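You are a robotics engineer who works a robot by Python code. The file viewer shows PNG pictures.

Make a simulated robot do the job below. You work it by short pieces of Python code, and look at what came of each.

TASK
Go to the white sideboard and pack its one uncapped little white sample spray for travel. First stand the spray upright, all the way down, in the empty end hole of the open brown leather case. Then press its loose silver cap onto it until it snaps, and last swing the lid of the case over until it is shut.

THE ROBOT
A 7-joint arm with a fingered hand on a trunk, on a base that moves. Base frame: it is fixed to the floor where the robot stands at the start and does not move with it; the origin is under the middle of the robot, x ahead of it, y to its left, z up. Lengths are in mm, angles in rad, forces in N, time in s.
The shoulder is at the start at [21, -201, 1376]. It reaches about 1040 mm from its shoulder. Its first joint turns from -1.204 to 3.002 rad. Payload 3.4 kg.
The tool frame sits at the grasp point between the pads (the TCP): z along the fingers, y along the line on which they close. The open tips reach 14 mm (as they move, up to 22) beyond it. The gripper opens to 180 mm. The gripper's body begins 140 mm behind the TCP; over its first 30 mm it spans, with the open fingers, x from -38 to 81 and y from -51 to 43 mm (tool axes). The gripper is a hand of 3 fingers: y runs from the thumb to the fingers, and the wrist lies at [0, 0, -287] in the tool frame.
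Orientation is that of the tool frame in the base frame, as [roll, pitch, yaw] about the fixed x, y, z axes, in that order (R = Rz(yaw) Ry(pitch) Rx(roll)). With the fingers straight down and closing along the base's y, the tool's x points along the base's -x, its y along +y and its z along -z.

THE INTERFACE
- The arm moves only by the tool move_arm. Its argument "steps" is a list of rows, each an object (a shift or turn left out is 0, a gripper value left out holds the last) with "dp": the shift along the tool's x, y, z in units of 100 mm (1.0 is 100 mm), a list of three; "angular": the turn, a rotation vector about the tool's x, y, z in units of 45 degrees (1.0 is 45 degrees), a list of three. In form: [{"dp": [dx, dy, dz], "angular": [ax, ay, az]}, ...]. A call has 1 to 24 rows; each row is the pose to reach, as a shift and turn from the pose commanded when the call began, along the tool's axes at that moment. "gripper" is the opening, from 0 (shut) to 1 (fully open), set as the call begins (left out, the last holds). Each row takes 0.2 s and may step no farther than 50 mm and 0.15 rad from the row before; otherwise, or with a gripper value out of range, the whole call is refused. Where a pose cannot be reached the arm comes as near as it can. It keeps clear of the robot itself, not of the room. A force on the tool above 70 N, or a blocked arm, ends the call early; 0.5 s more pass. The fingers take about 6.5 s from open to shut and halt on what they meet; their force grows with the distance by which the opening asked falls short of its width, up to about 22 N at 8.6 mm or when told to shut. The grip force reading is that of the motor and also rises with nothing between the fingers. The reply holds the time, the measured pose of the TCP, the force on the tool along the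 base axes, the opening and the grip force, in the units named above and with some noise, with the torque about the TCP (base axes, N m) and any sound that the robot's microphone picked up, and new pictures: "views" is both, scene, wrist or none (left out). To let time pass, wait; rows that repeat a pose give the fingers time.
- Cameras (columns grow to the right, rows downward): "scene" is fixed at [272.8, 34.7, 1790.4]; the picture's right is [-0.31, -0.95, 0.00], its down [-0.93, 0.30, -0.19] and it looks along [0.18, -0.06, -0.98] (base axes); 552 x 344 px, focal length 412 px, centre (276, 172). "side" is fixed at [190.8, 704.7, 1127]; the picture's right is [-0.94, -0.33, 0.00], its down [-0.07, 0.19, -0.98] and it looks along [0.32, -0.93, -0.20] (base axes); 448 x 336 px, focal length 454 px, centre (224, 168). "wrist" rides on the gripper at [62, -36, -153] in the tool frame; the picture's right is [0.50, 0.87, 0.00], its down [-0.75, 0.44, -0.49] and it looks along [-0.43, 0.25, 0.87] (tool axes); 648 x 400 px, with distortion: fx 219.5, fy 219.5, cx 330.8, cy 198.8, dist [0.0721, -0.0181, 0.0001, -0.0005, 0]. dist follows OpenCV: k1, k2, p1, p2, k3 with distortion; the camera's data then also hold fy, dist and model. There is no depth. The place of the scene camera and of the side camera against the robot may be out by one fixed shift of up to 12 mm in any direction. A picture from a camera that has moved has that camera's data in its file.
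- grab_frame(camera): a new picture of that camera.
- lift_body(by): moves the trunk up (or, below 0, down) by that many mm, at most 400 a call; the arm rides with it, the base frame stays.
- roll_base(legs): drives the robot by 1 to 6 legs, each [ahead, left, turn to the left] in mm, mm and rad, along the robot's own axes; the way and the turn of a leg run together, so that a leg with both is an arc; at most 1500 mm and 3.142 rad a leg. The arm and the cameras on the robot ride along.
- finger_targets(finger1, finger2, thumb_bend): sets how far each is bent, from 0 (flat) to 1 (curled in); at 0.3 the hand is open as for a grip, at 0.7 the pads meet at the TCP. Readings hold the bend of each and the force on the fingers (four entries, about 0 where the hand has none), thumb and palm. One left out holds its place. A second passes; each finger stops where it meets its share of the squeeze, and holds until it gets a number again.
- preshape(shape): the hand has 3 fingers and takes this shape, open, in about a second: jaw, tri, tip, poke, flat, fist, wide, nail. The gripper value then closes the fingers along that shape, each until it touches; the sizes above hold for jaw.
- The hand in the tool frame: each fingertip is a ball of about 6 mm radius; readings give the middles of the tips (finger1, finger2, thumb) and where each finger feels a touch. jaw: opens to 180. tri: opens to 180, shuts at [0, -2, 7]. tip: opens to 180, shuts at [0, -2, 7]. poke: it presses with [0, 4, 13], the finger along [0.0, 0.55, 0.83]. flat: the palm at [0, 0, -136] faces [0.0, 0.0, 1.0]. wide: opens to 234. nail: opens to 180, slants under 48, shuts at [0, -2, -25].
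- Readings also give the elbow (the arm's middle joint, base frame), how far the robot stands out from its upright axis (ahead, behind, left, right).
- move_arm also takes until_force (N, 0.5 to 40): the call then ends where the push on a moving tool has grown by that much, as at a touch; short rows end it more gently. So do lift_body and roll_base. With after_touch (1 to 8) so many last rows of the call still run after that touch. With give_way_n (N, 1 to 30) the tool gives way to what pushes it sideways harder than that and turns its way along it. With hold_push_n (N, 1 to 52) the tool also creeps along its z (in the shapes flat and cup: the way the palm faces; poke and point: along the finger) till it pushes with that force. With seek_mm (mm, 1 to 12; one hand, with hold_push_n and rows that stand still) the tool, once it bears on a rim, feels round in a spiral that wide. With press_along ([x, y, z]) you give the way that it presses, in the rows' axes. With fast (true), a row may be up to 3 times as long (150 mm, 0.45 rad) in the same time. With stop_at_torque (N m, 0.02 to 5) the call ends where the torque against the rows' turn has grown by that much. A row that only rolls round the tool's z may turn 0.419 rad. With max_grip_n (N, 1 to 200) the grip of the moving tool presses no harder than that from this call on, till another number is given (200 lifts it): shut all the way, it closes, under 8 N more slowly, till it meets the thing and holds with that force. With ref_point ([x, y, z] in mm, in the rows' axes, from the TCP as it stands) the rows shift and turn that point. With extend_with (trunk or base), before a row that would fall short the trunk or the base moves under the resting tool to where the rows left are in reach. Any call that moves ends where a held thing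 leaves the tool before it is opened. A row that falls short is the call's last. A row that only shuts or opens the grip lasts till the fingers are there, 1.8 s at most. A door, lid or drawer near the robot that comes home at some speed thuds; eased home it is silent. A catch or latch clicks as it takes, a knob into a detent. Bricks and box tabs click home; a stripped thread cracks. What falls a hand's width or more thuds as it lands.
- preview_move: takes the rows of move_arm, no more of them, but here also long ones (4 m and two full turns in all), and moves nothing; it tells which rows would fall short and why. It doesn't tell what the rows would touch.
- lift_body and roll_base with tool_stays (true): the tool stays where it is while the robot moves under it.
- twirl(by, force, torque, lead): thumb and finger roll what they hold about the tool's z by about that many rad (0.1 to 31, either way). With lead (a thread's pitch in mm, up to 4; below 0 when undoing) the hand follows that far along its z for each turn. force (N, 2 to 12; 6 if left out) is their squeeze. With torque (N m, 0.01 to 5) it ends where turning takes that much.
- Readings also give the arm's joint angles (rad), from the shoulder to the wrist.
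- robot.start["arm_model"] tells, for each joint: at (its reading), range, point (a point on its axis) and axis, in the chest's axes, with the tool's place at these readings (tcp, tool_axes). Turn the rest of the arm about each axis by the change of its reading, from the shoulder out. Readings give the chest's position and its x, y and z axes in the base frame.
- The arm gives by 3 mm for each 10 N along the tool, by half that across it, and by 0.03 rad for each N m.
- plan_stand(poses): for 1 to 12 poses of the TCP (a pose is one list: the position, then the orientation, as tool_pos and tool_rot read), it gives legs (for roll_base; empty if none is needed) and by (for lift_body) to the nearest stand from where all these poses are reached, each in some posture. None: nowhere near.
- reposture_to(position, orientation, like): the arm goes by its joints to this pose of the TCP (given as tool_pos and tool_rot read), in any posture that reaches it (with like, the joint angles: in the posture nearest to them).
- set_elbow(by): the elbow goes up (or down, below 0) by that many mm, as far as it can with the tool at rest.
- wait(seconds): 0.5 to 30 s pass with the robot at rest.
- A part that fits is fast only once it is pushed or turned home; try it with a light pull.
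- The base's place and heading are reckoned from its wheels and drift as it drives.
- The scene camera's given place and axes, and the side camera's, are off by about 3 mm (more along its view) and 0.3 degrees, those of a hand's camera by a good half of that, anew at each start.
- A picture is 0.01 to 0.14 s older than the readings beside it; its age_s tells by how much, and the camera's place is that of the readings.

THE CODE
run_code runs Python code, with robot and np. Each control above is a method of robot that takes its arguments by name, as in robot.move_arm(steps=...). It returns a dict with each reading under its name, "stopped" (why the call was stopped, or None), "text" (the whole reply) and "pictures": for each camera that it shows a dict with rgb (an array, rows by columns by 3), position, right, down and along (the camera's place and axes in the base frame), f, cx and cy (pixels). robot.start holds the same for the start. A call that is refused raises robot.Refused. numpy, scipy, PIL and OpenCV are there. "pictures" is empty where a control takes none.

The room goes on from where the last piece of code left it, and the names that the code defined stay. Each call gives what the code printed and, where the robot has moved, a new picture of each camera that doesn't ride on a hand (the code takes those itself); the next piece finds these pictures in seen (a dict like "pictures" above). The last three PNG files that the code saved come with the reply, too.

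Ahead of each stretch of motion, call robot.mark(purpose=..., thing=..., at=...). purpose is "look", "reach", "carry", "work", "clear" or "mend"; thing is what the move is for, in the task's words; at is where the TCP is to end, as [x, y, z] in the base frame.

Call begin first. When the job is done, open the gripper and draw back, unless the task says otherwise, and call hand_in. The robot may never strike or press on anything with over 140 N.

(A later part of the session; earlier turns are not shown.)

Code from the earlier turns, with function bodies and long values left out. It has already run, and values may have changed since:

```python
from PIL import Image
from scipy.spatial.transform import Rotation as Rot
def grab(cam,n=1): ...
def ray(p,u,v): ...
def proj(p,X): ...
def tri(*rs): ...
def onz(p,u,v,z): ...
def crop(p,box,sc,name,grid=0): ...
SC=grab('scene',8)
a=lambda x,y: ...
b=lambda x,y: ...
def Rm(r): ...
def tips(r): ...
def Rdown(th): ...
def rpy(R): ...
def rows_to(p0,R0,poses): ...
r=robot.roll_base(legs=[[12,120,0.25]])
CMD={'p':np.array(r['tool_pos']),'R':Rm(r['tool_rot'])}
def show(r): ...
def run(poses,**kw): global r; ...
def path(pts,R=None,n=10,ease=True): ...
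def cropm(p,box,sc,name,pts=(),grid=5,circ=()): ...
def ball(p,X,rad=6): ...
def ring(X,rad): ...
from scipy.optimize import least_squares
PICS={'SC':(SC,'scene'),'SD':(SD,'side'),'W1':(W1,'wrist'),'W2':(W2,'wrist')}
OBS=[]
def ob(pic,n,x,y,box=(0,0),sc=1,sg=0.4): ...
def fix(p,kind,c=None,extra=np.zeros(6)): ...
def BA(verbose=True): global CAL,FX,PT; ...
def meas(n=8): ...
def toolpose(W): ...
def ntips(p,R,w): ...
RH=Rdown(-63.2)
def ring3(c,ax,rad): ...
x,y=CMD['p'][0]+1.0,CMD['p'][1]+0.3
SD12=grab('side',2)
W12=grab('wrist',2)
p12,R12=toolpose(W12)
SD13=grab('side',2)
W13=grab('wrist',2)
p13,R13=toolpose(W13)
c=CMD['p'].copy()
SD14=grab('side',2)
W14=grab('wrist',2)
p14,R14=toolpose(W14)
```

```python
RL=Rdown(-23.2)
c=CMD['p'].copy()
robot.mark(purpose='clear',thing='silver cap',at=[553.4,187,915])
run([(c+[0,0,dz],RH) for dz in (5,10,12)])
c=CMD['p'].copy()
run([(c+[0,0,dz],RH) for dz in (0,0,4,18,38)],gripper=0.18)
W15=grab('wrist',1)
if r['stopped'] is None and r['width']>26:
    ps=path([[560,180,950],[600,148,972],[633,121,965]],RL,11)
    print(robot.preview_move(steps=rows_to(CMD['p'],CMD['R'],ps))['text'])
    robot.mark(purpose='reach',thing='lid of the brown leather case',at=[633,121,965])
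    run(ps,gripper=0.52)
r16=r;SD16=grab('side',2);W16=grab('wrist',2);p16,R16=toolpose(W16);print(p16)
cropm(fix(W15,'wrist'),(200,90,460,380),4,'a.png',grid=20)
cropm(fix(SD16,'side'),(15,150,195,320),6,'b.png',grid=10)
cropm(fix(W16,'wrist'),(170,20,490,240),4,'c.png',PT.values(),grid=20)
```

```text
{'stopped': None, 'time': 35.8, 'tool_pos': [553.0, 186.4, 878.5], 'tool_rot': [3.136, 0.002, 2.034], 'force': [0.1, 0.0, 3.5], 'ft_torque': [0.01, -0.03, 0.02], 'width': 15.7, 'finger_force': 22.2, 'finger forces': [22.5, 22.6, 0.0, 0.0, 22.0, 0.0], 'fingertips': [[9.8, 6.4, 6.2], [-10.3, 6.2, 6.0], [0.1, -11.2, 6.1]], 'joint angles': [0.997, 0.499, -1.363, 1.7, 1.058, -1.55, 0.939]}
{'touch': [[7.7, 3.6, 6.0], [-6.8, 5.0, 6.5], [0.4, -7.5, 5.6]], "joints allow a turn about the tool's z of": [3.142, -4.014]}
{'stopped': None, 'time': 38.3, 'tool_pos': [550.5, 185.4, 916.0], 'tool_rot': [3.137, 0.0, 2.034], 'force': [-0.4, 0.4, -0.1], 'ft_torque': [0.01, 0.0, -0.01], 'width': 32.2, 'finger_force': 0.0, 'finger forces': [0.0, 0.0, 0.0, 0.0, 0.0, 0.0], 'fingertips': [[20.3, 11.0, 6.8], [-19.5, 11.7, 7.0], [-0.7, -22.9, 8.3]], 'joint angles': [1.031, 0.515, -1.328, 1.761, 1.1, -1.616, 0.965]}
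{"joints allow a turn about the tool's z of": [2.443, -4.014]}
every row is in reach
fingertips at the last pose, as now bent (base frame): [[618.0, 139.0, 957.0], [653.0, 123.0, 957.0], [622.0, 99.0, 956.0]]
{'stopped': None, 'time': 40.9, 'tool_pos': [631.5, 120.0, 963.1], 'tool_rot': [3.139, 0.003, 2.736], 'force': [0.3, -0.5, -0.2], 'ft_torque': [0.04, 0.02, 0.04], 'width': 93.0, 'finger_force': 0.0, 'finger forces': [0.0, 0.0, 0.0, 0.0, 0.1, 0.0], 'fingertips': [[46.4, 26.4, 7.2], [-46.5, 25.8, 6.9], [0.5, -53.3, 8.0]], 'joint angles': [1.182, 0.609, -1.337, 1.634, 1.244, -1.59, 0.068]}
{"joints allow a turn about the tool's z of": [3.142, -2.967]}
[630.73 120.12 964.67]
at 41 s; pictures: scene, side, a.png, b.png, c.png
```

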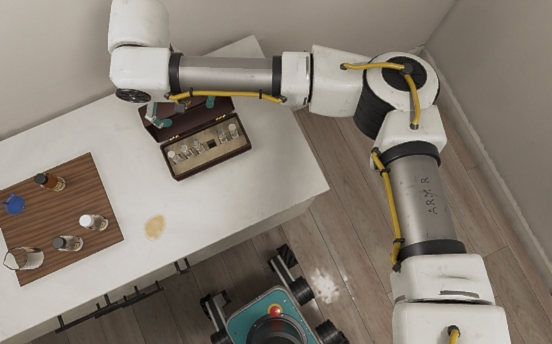

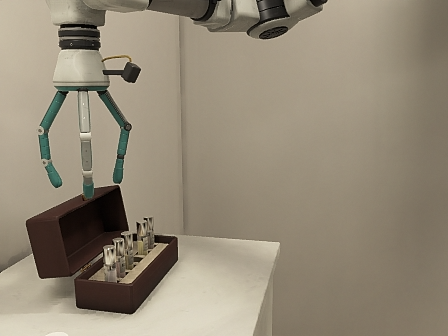

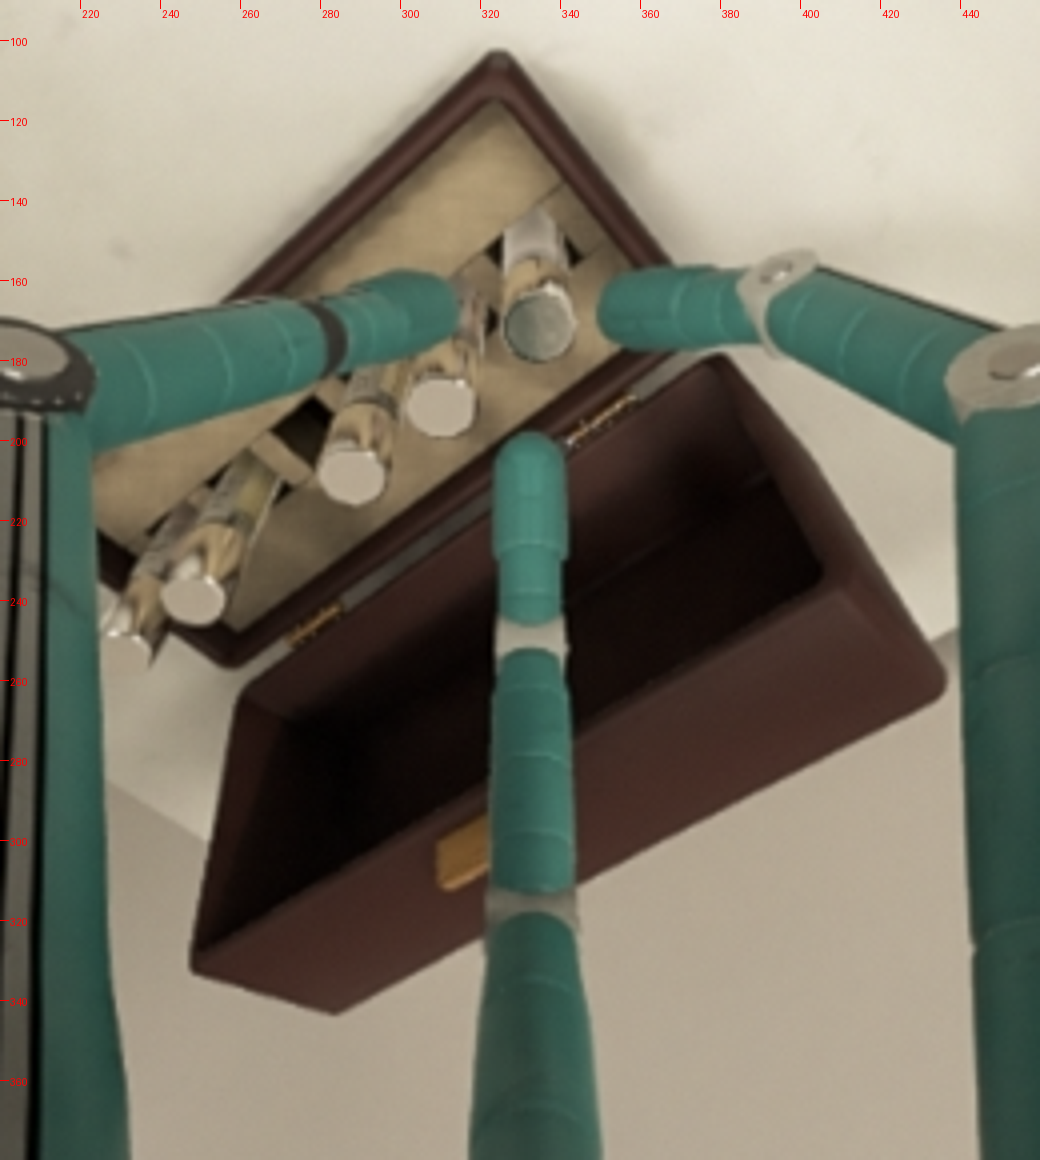

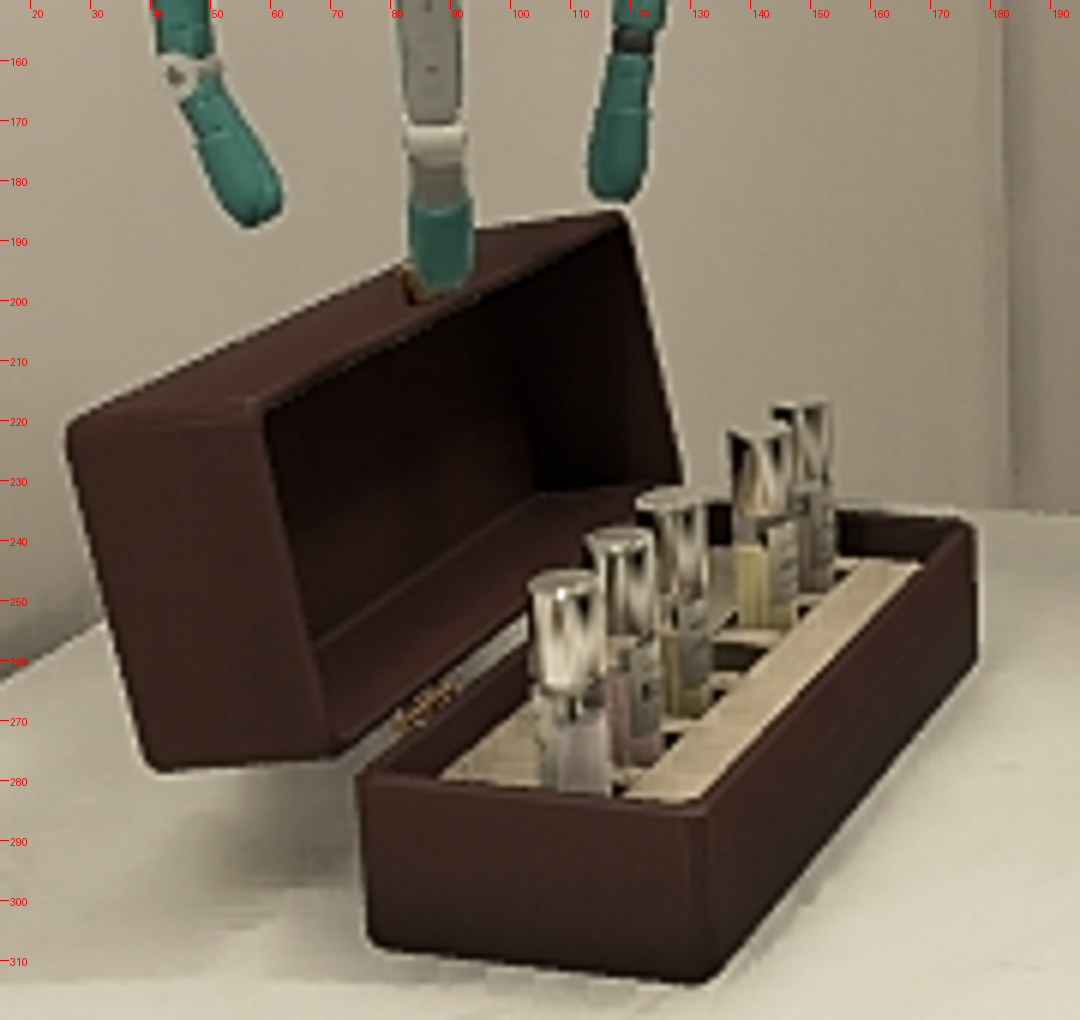

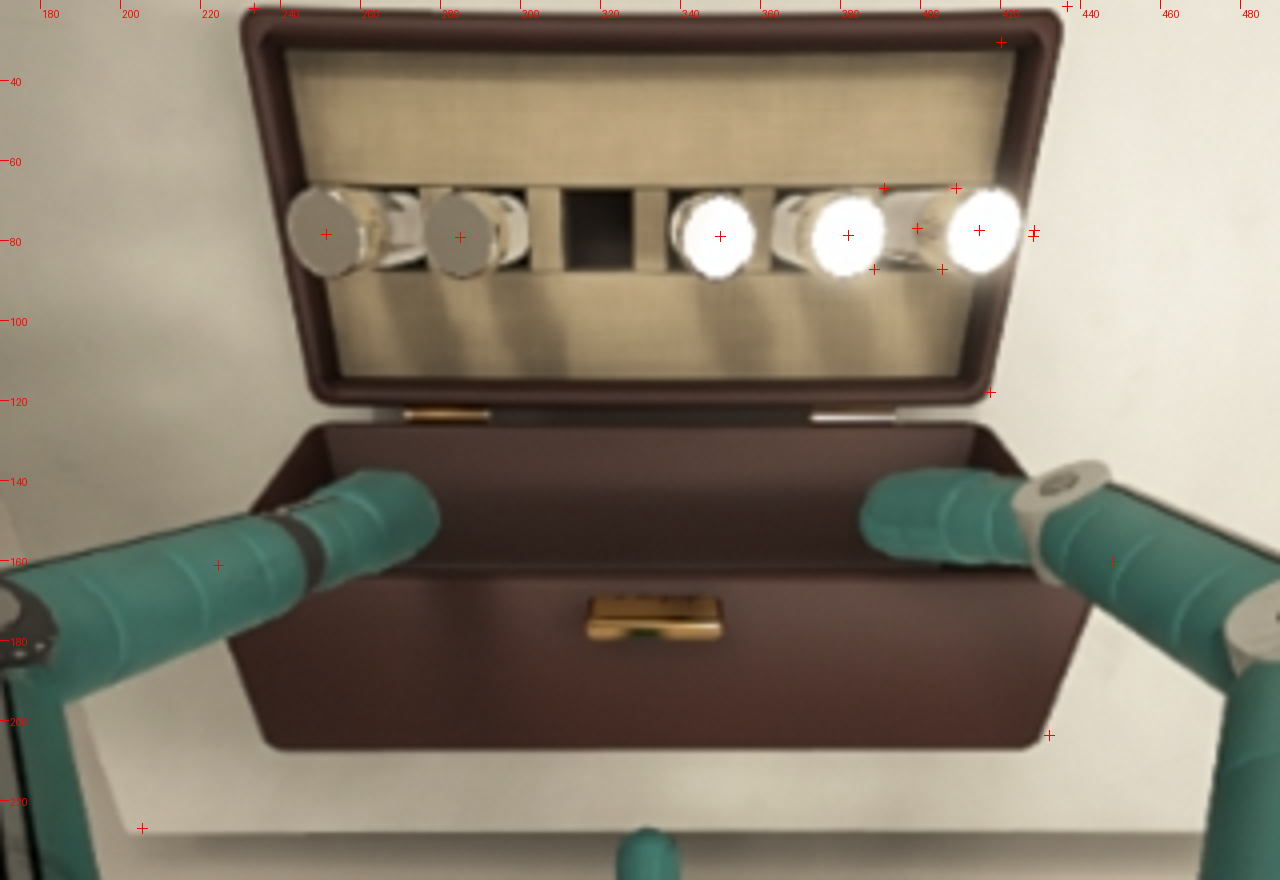

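```python
import inspect
PICS['W16']=(W16,'wrist')
OBS[:]=[o for o in OBS if not(isinstance(o[1],str) and o[1] in('b1','ctop','tc2','lipL','lipR','topL','FRrim','BLrim','FLbot'))]
for n,q in [('cap5',(324,234)),('cap4',(459,235)),('cap2',(718,236)),('cap1',(848,236))]: ob('W16',n,*q,(170,20),4,.4)
ob('W16','hgL',853,417,(170,20),4,.4);ob('W16','hgR',447,414,(170,20),4,.4)
ob('SD','hgL',157,430,(70,225),10,.5);ob('W3','hgL',333,955,(335,205),10,.5);ob('W3','hgR',527,570,(220,260),8,.5)
ob('SC','hgL',386,465,(110,60),6,.5);ob('SC','hgR',662,345,(110,60),6,.5)
T16=ntips((p16+r16['tool_pos'])/2,R16,93.4)
for t,q in zip(T16,[(441,262),(256,201),(614,179)]): ob('SD',t,*q,(15,150),6,.7)
def BA():
    global CAL,PT,FX
    names=sorted({o[1] for o in OBS if isinstance(o[1],str)})
    wk=[k for k in PICS if PICS[k][1]=='wrist']
    X0=[tri(*[ray(fix(*PICS[o[0]]),o[2],o[3]) for o in OBS if isinstance(o[1],str) and o[1]==n])[0] for n in names]
    sig=np.r_[[7]*3,[3,3,5],[.005]*3,[3,3,5],[.005]*3,[1.5,1.5,2.5],[.003]*3,.4,([.7]*3+[.0015]*3)*len(wk)]
    m=len(sig)
    def cams(x): return {k:fix(p,kind,x[:22],x[22+6*wk.index(k):28+6*wk.index(k)] if k in wk else np.zeros(6)) for k,(p,kind) in PICS.items()}
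    def res(y):
        C=cams(y[:m]*sig);P=dict(zip(names,X0+y[m:].reshape(-1,3)))
        return np.r_[np.concatenate([(proj(C[k],P[n] if isinstance(n,str) else n)-(u,v))/sg for k,n,u,v,sg in OBS]),y[:m]]
    so=least_squares(res,np.zeros(m+3*len(names)),method='lm')
    x=so.x[:m]*sig;CAL=x[:22];PT=dict(zip(names,X0+so.x[m:].reshape(-1,3)));FX=cams(x)
    print(so.cost,len(OBS),CAL[15:18]);print(PT)
BA()
tv=PT['hgL']-PT['hgR'];tv2=PT['cap1']-PT['cap5'];print(np.degrees(np.arctan2(-tv[0],tv[1])),np.degrees(np.arctan2(-tv2[0],tv2[1])))
an=np.radians(6.6);N=np.array([np.cos(an),np.sin(an),0]);TT=np.array([-np.sin(an),np.cos(an),0]);Z=np.array([0,0,1.])
HG=(PT['hgL']+PT['hgR'])/2;B=np.array([N,TT,Z]);print('hinge',HG)
def ont(p,u,v,t):
    o,d=ray(p,u,v);k=(t-(o-HG)@TT)/(d@TT);return B@(o+k*d-HG)
w=FX['W16'];sd=FX['SD']
print('ends',B@(onz(w,170+1030/4,20+170/4,HG[2]-2)-HG),B@(onz(w,170+269/4,20+170/4,HG[2]-2)-HG),'front',B@(onz(w,332,20+9/4,HG[2]-2)-HG))
for t in (95,):
  for n,q in [('lip',(258,400)),('top',(62,422)),('topback',(150,776)),('lipback',(338,757)),('BL',(355,772)),('FL',(706,810))]:
    print(n,ont(sd,15+q[0]/6,150+q[1]/6,t))
print('lip by wrist',B@(onz(w,332,20+566/4,HG[2]+86)-HG),'top',B@(onz(w,332,20+751/4,HG[2]+78)-HG))
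print('tips',(T16-HG)@B.T)
```

```text
38.66649497065078 100 [-1.17 -1.49 -3.87]
{'FLrim': array([506.54, 205.08, 846.4 ]), 'b2': array([642.66, 388.14, 807.61]), 'cap': array([480.07, 295.07, 825.6 ]), 'cap1': array([556.39, 157.17, 888.62]), 'cap2': array([559.73, 127.98, 888.65]), 'cap4': array([566.71,  69.35, 888.25]), 'cap5': array([570.36,  39.13, 887.56]), 'foot5': array([552.87, 184.31, 845.9 ]), 'hBL': array([561.91, 197.34, 832.8 ]), 'hBR': array([564.31, 177.63, 832.9 ]), 'hFL': array([542.6 , 195.22, 832.92]), 'hFR': array([544.64, 175.57, 833.24]), 'head': array([552.49, 188.16, 884.72]), 'hgL': array([601.65, 178.51, 846.37]), 'hgR': array([614.73,  59.14, 847.02]), 'ssh': array([435.81, 200.18, 859.03]), 'stop': array([436.96, 199.28, 877.13]), 'tc': array([ 376.52, -139.61,  799.26]), 'top5': array([552.85, 184.98, 924.81])}
6.251294390193368 6.753909776147873
hinge [608.19 118.82 846.7 ]
ends [-59.76  98.39  -2.  ] [-59.33 -99.35  -2.  ] front [-92.45  -1.16  -2.  ]
lip [16.3  95.   88.96]
top [68.83 95.   80.01]
topback [53.87 95.   -8.25]
lipback [ 2.69 95.    1.8 ]
BL [-1.5  95.   -1.59]
FL [-90.67  95.    -1.89]
lip by wrist [15.04 -1.42 86.  ] top [68.71 -1.11 78.  ]
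tips [[ -3.78  44.37 110.11]
 [ 75.95  -1.13 110.46]
 [ -3.32 -47.43 109.99]]
at 41 s; pictures: none, as the robot has not moved
```

```python
CMD['p']=(p16+np.array(r16['tool_pos']))/2;CMD['R']=RL
def nz(a,h,th):
    th=np.radians(th);return np.array([-a*np.cos(th)+h*np.sin(th),a*np.sin(th)+h*np.cos(th)])
def W_(q,t=0): return HG+q[0]*N+q[1]*Z+t*TT
def lidring(th,t=96): return [W_(nz(a,h,th),t) for a,h in((2,1),(91,1),(91,54),(2,54))]
down=path([W_((28.5,104)),W_((28,80)),W_((22,62))],RL,7)
arc=[(W_(nz(68,60,th)+(-53,7)),RL) for th in np.arange(100,63,-3)]
q45=nz(68,60,45)+(-31.3,7)
def ph2(d):
    Rr=Rot.from_rotvec(-TT*np.radians(d)).as_matrix()
    return (HG+Rr@(W_(q45)-HG),Rr@RL)
print(robot.preview_move(steps=rows_to(CMD['p'],CMD['R'],down[::2]+arc[::3]+[ph2(d) for d in (0,10,20,30,40,46,50)]))['text'])
print([(W_(q45)),ph2(45)[0],ph2(45)[1][:,2]])
robot.mark(purpose='reach',thing='lid of the brown leather case',at=list(down[-1][0]))
run(down)
if r['stopped'] is None and max(r['finger forces'])<1.5:
    robot.mark(purpose='work',thing='swing the lid of the case over',at=list(arc[-1][0]))
    run(arc,until_force=6,max_grip_n=8)
r17=r;SD17=grab('side',1);W17=grab('wrist',1);p17,R17=toolpose(W17);print(p17,CMD['p'])
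sd=fix(SD17,'side')
cropm(sd,(15,140,195,320),6,'b.png',grid=10,circ=[lidring(64)]+[ball(sd,t) for t in tips(r)])
cropm(fix(W17,'wrist'),(170,60,490,300),3,'c.png',[PT['cap1'],PT['cap5']],grid=20)
```

```text
every row is in reach
fingertips at the last pose, as now bent (base frame): [[494.0, 152.0, 856.0], [550.0, 112.0, 917.0], [506.0, 61.0, 856.0]]
[array([571.48, 114.58, 944.21]), array([513.73, 107.9 , 889.51]), array([ 0.7 ,  0.08, -0.71])]
{'stopped': None, 'time': 43.0, 'tool_pos': [631.3, 122.0, 908.9], 'tool_rot': [3.137, 0.003, 2.736], 'force': [0.3, 0.1, -0.4], 'ft_torque': [0.02, 0.02, 0.0], 'width': 93.0, 'finger_force': 0.1, 'finger forces': [0.0, 0.1, 0.0, 0.0, 0.0, 0.0], 'fingertips': [[46.4, 26.4, 7.2], [-46.5, 25.8, 6.9], [0.5, -53.3, 8.0]], 'joint angles': [1.112, 0.579, -1.365, 1.562, 1.183, -1.511, 0.04]}
{"joints allow a turn about the tool's z of": [4.014, -2.967]}
{'stopped': None, 'time': 46.1, 'tool_pos': [579.3, 115.4, 941.8], 'tool_rot': [3.138, 0.003, 2.739], 'force': [-0.5, 0.0, -1.0], 'ft_torque': [0.02, -0.02, -0.03], 'width': 93.0, 'finger_force': 0.1, 'finger forces': [0.0, 0.3, 0.0, 0.0, 0.0, 0.1], 'fingertips': [[46.4, 26.4, 7.2], [-44.3, 25.9, 6.9], [0.5, -53.3, 8.0]], 'joint angles': [1.112, 0.672, -1.356, 1.806, 1.197, -1.574, 0.18]}
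{'touch': [None, [-40.9, 24.5, 9.9], None], "joints allow a turn about the tool's z of": [3.142, -3.142]}
[579.2  116.33 941.75] [579.5  115.5  941.12]
at 46 s; pictures: scene, side, b.png, c.png
```

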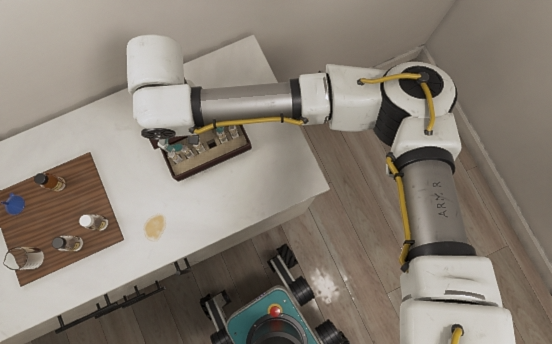

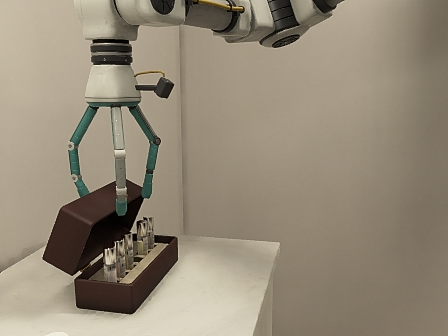

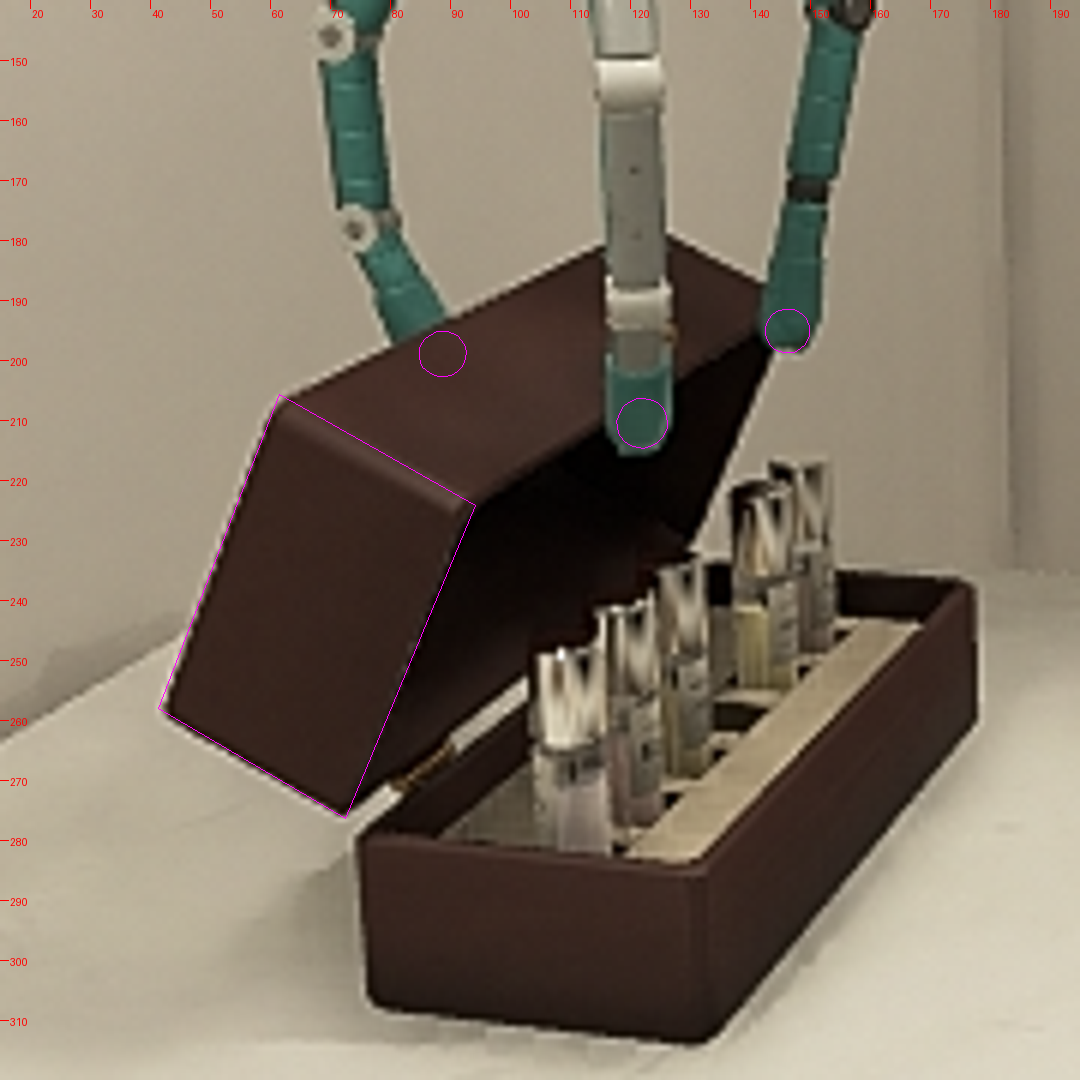

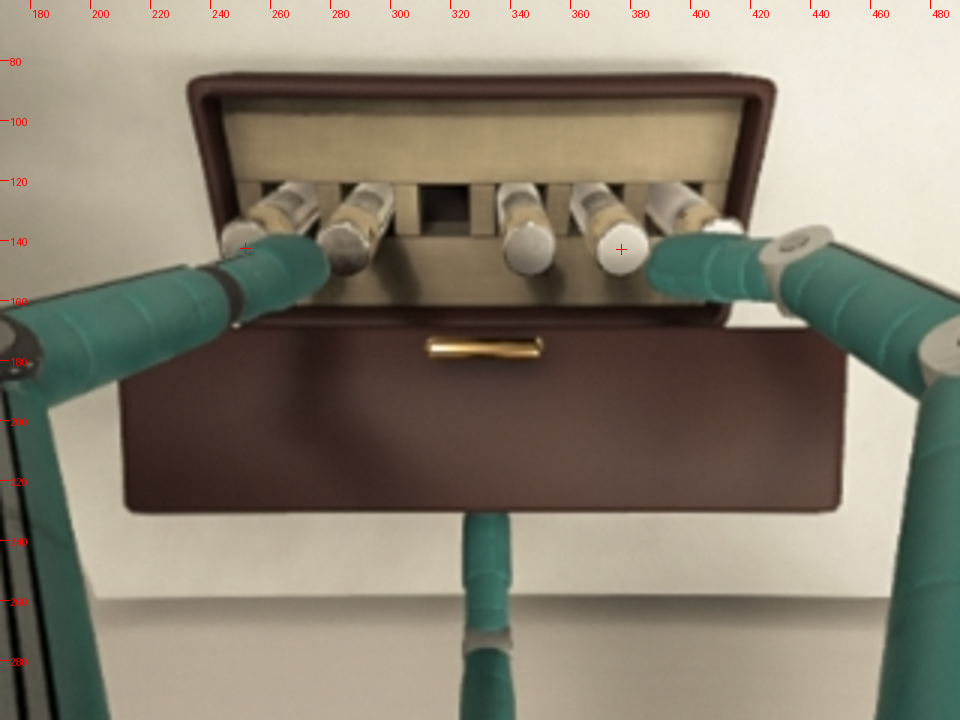

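```python
q64=nz(68,60,64)+(-53,7)
robot.mark(purpose='work',thing='swing the lid of the case over',at=list(W_(q45)))
ps=[(W_(nz(68,60,64-19*f)+(-53+21.7*f,7)),RL) for f in np.arange(1,8)/7]
run(ps,gripper=0.278,until_force=6)
r18=r;SD18=grab('side',1);W18=grab('wrist',1);p18,R18=toolpose(W18);print(p18,CMD['p'],(tips(r)-HG)@B.T)
sd=fix(SD18,'side')
cropm(sd,(15,140,195,320),6,'b.png',grid=10,circ=[lidring(45),lidring(38)]+[ball(sd,t) for t in tips(r)])
cropm(fix(W18,'wrist'),(170,60,490,300),3,'c.png',[PT['cap1'],PT['cap5']],grid=20)
```

```text
{'stopped': None, 'time': 48.2, 'tool_pos': [573.4, 115.3, 943.6], 'tool_rot': [3.139, 0.003, 2.735], 'force': [-0.5, -0.3, -0.7], 'ft_torque': [0.0, 0.04, 0.02], 'width': 51.0, 'finger_force': 0.0, 'finger forces': [0.0, 0.1, 0.0, 0.0, 0.1, 0.0], 'fingertips': [[26.7, 15.3, 6.1], [-27.9, 16.1, 7.5], [0.6, -30.3, 7.2]], 'joint angles': [1.108, 0.682, -1.354, 1.834, 1.199, -1.581, 0.197]}
{"joints allow a turn about the tool's z of": [2.967, -3.142]}
[573.22 114.73 943.81] [571.48 114.58 944.21] [[-50.46  27.07  90.76]
 [ -2.72   0.56  89.53]
 [-50.56 -25.47  89.62]]
at 48 s; pictures: scene, side, b.png, c.png
```

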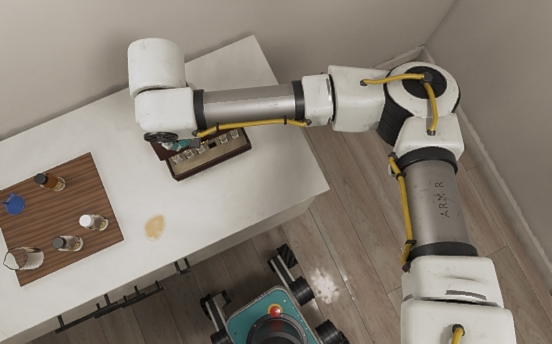

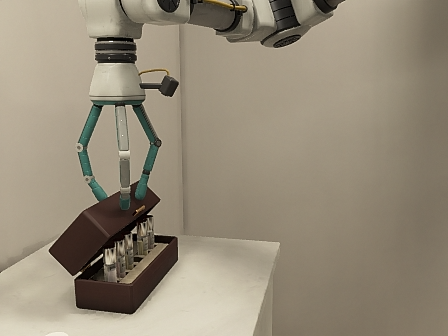

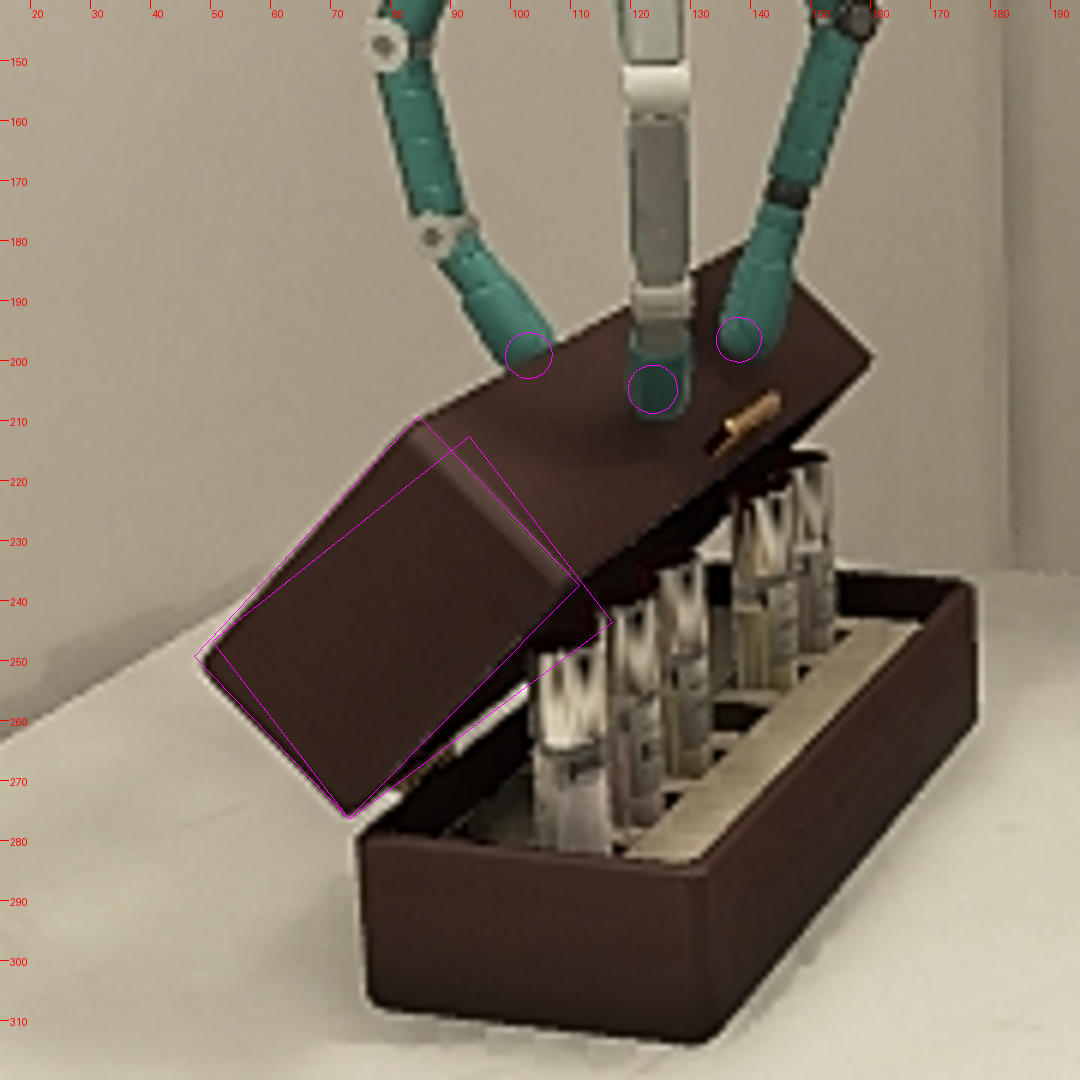

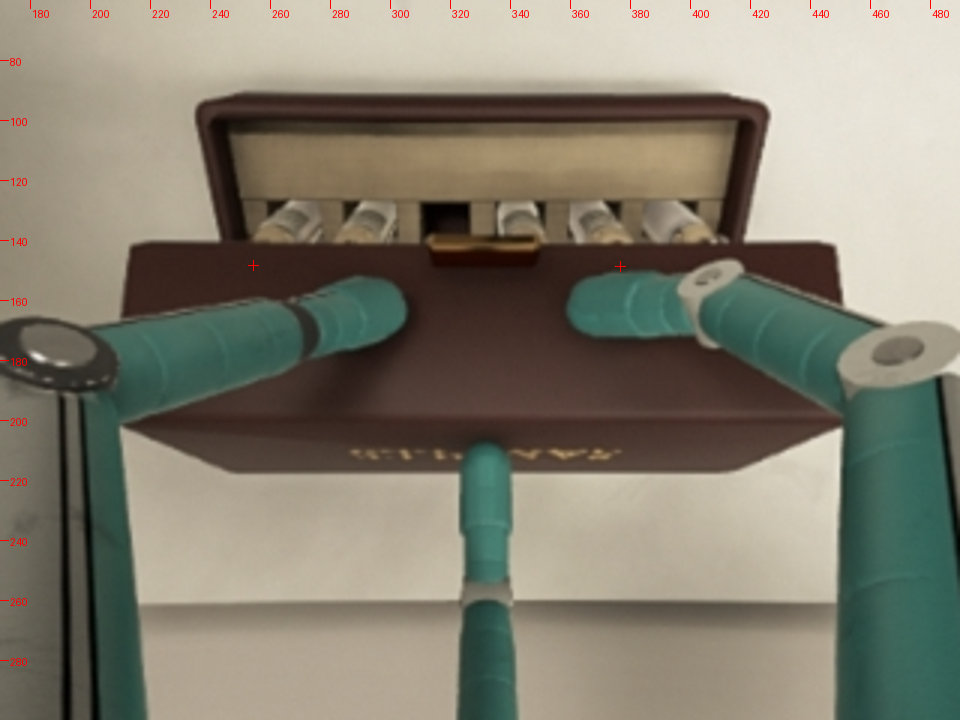

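```python
CMD['p']=(p18+np.array(r18['tool_pos']))/2
ps=[ph2(d) for d in (2,5,9,13,17,21,25,29,33,36.5,39.5,42,44,45.5,47)]
print(robot.preview_move(steps=rows_to(CMD['p'],CMD['R'],ps))['text'])
robot.mark(purpose='work',thing='swing the lid of the case shut',at=list(ps[-1][0]))
run(ps,until_force=5)
r19=r;SD19=grab('side',1);W19=grab('wrist',1);p19,R19=toolpose(W19);print(p19,CMD['p'],(tips(r)-HG)@B.T)
sd=fix(SD19,'side')
cropm(sd,(55,170,215,325),7,'b.png',grid=10,circ=[lidring(0)]+[ball(sd,t) for t in tips(r)])
cropm(fix(W19,'wrist'),(170,60,490,300),3,'c.png',grid=20)
```

```text
every row is in reach
fingertips at the last pose, as now bent (base frame): [[502.0, 134.0, 870.0], [538.0, 111.0, 905.0], [509.0, 81.0, 870.0]]
{'stopped': None, 'time': 52.4, 'tool_pos': [509.4, 107.2, 885.2], 'tool_rot': [2.655, 0.684, 2.557], 'force': [-0.3, 0.8, 0.2], 'ft_torque': [0.04, 0.0, 0.01], 'width': 50.9, 'finger_force': 0.0, 'finger forces': [0.1, 0.0, 0.1, 0.1, 0.0, 0.0], 'fingertips': [[27.8, 17.0, 6.7], [-27.9, 16.1, 7.5], [0.6, -30.3, 7.2]], 'joint angles': [0.714, 0.794, -1.73, 2.14, -0.202, -1.471, 0.77]}
{"joints allow a turn about the tool's z of": [3.491, -4.363], 'heard': 'thud'}
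[510.93 107.21 885.29] [512.31 107.73 886.17] [[-105.23   28.4    22.51]
 [ -71.94   -0.18   56.83]
 [-104.98  -26.16   22.21]]
at 52 s; pictures: scene, side, b.png, c.png
```

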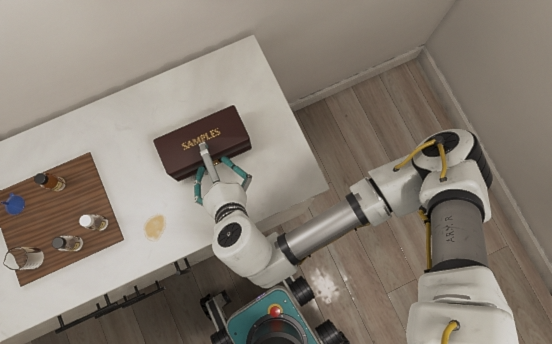

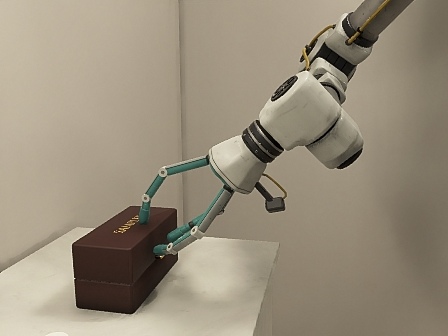

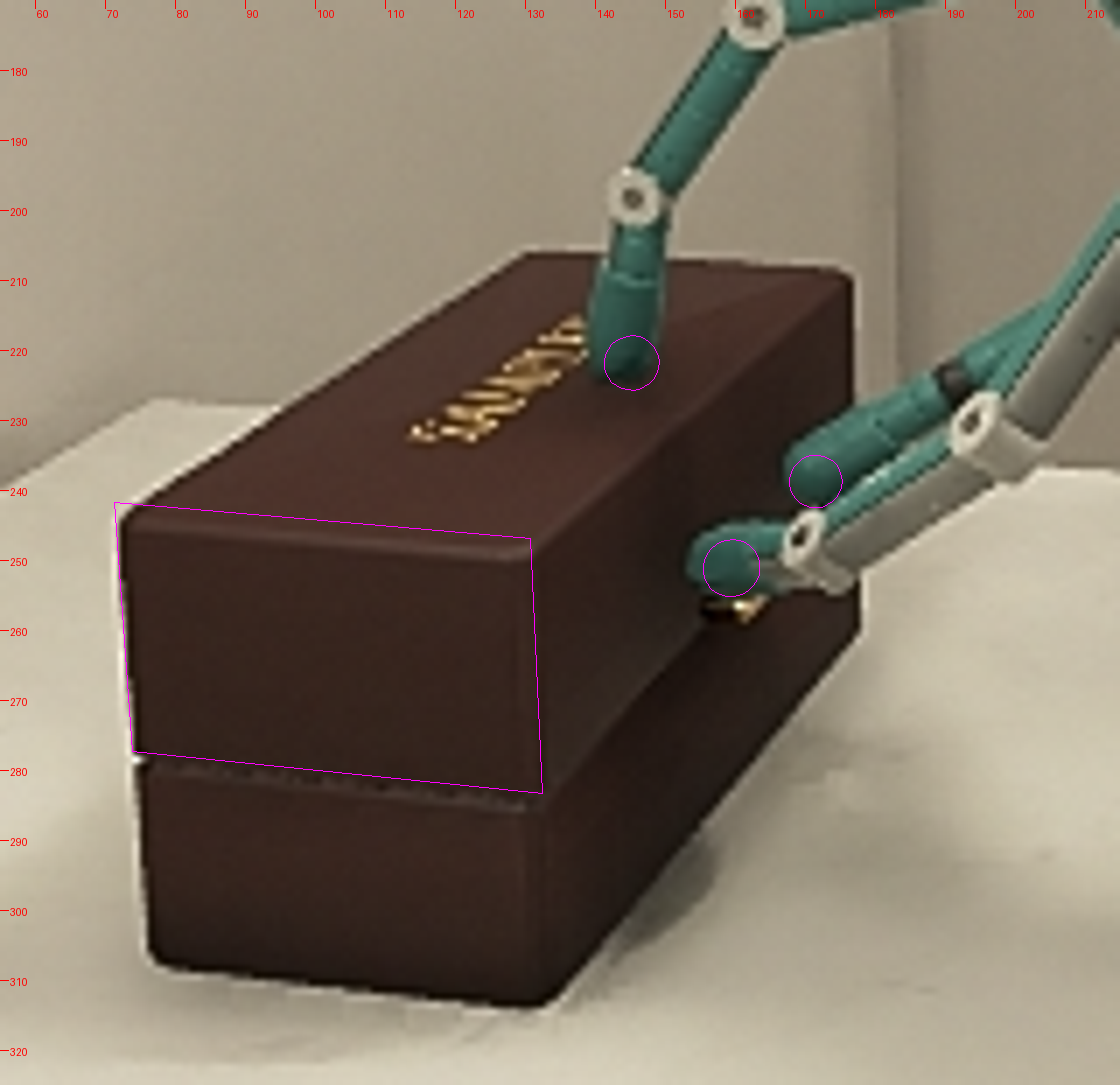

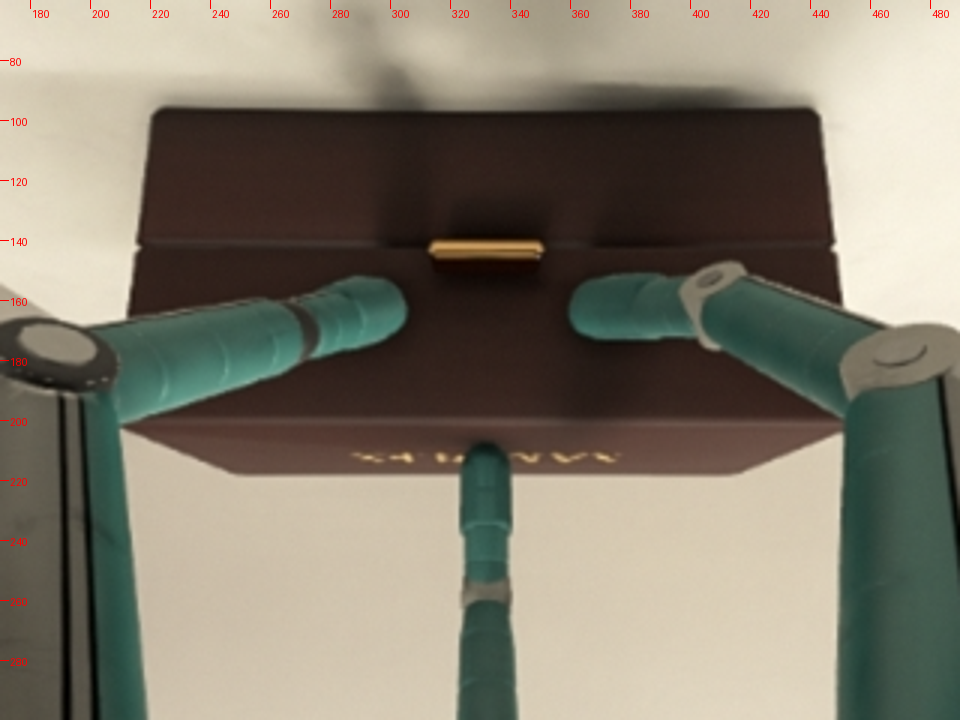

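```python
c=CMD['p'].copy()
ps=path([c-12*N+25*Z,c-25*N+135*Z],ph2(30)[1],8)
print(robot.preview_move(steps=rows_to(CMD['p'],CMD['R'],ps))['text'])
robot.mark(purpose='clear',thing='shut brown leather case',at=list(ps[-1][0]))
run(ps,gripper=0.55)
SD20=grab('side',1);SC20=grab('scene',1);W20=grab('wrist',1)
crop(SD20,(55,190,215,325),7,'a.png');crop(W20,(0,0,648,400),2,'b.png')
Image.fromarray(np.hstack([SC['rgb'][40:310,:300],SC20['rgb'][40:310,:300]]).astype(np.uint8)).resize((1500,675),Image.BICUBIC).save('c.png')
```

```text
every row is in reach
fingertips at the last pose, as now bent (base frame): [[473.0, 131.0, 1008.0], [517.0, 109.0, 1032.0], [479.0, 77.0, 1008.0]]
{'stopped': None, 'time': 54.5, 'tool_pos': [485.6, 106.1, 1022.8], 'tool_rot': [2.857, 0.45, 2.671], 'force': [-0.7, -0.3, -0.2], 'ft_torque': [-0.02, -0.01, -0.03], 'width': 98.2, 'finger_force': 0.1, 'finger forces': [0.1, 0.1, 0.0, 0.1, 0.0, 0.1], 'fingertips': [[48.0, 28.3, 7.0], [-48.1, 28.1, 7.3], [0.1, -56.2, 6.9]], 'joint angles': [0.951, 0.838, -1.454, 2.496, 0.51, -1.752, 0.609]}
{"joints allow a turn about the tool's z of": [2.967, -4.189]}
at 54 s; pictures: scene, side, a.png, b.png, c.png
```

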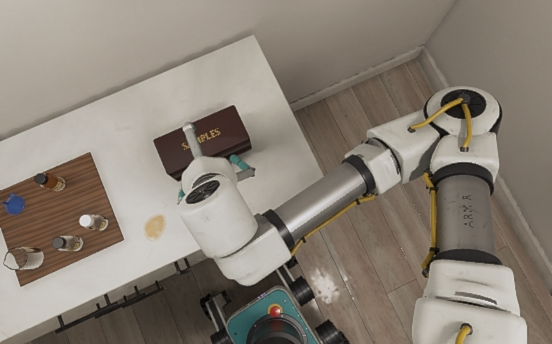

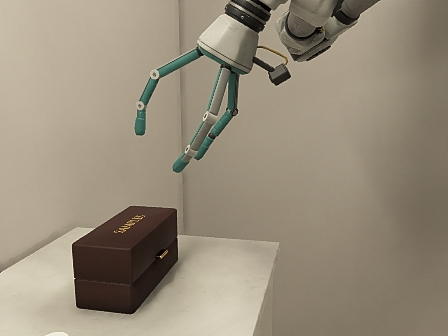

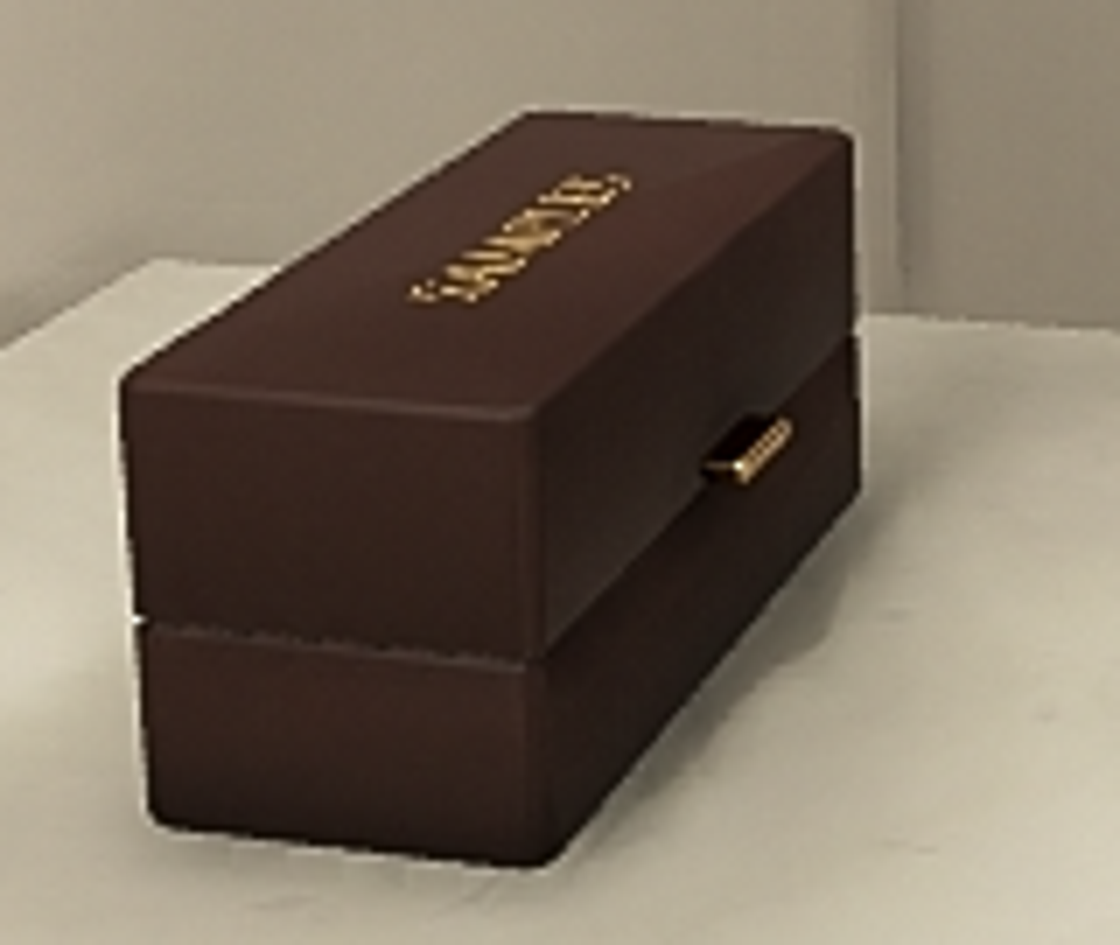

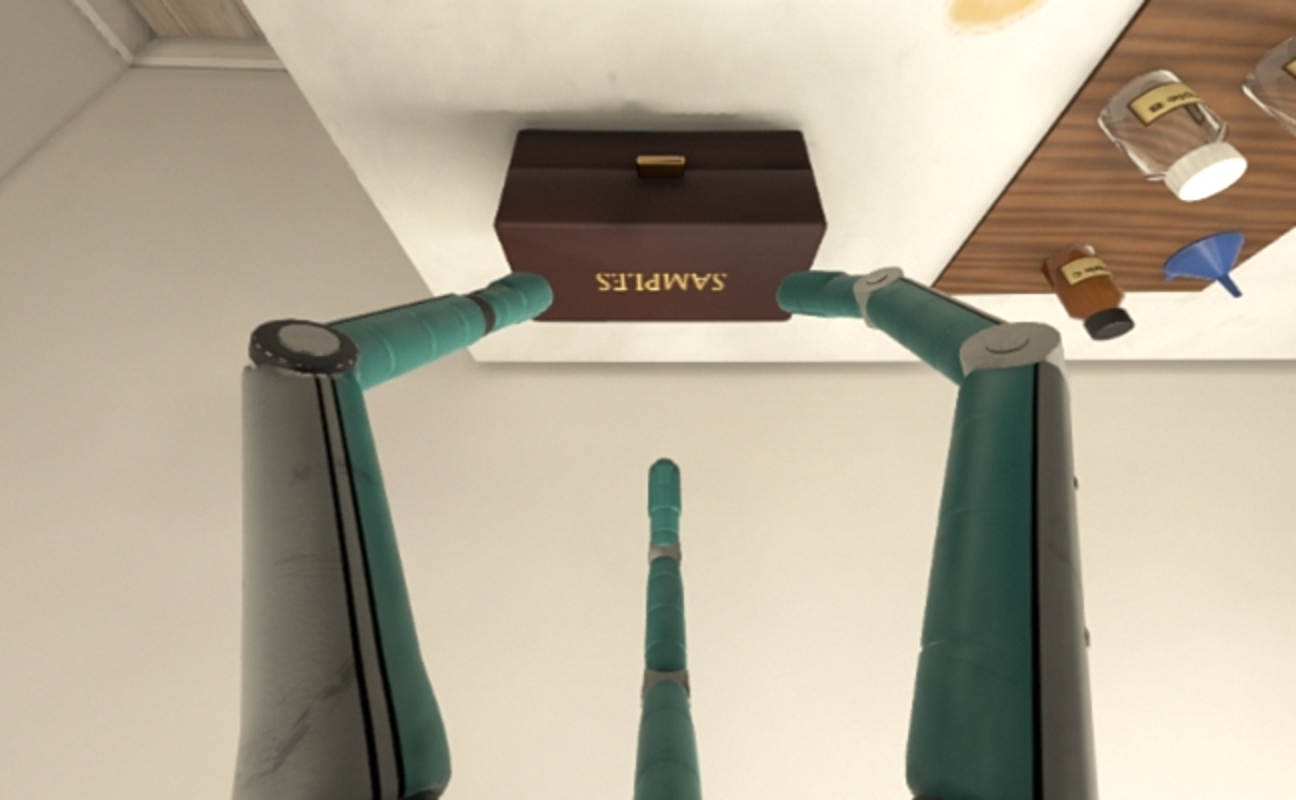

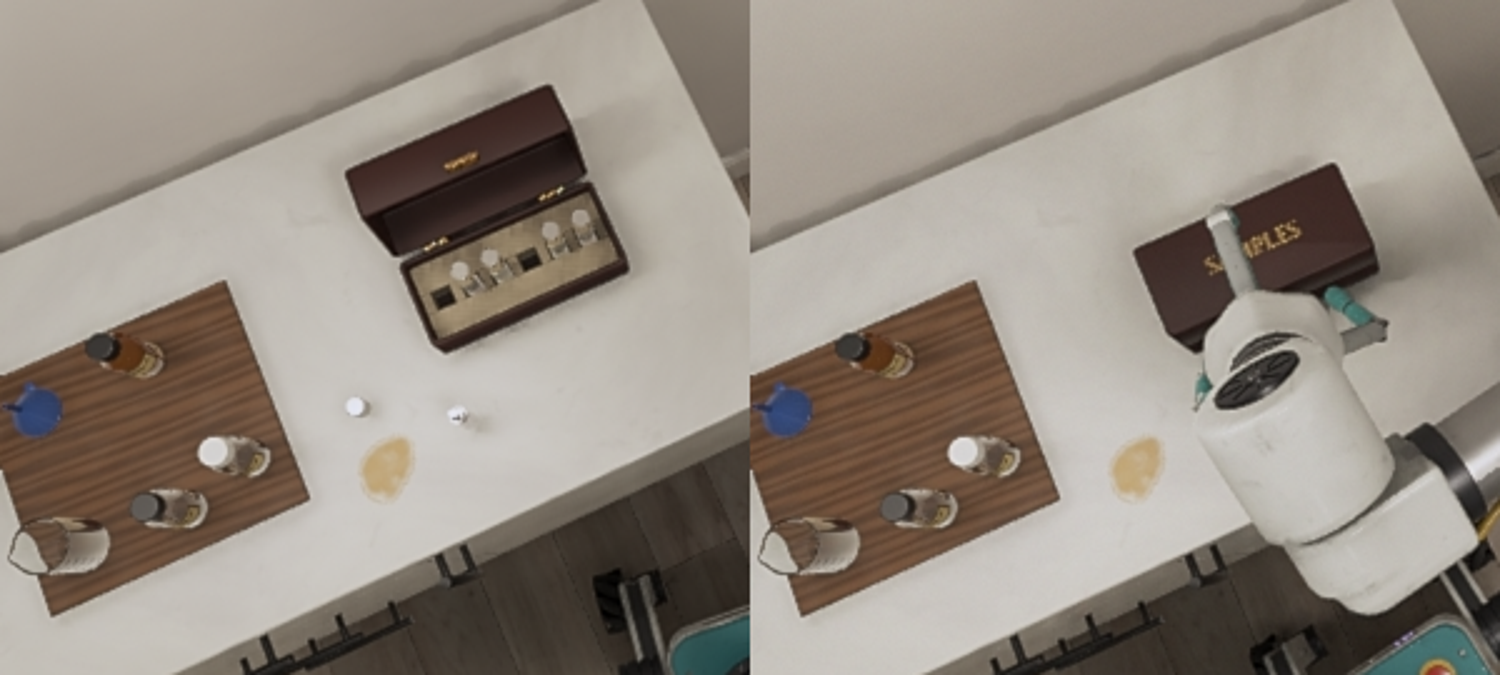

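Request:
hand_in()

```text
Handed in.
```

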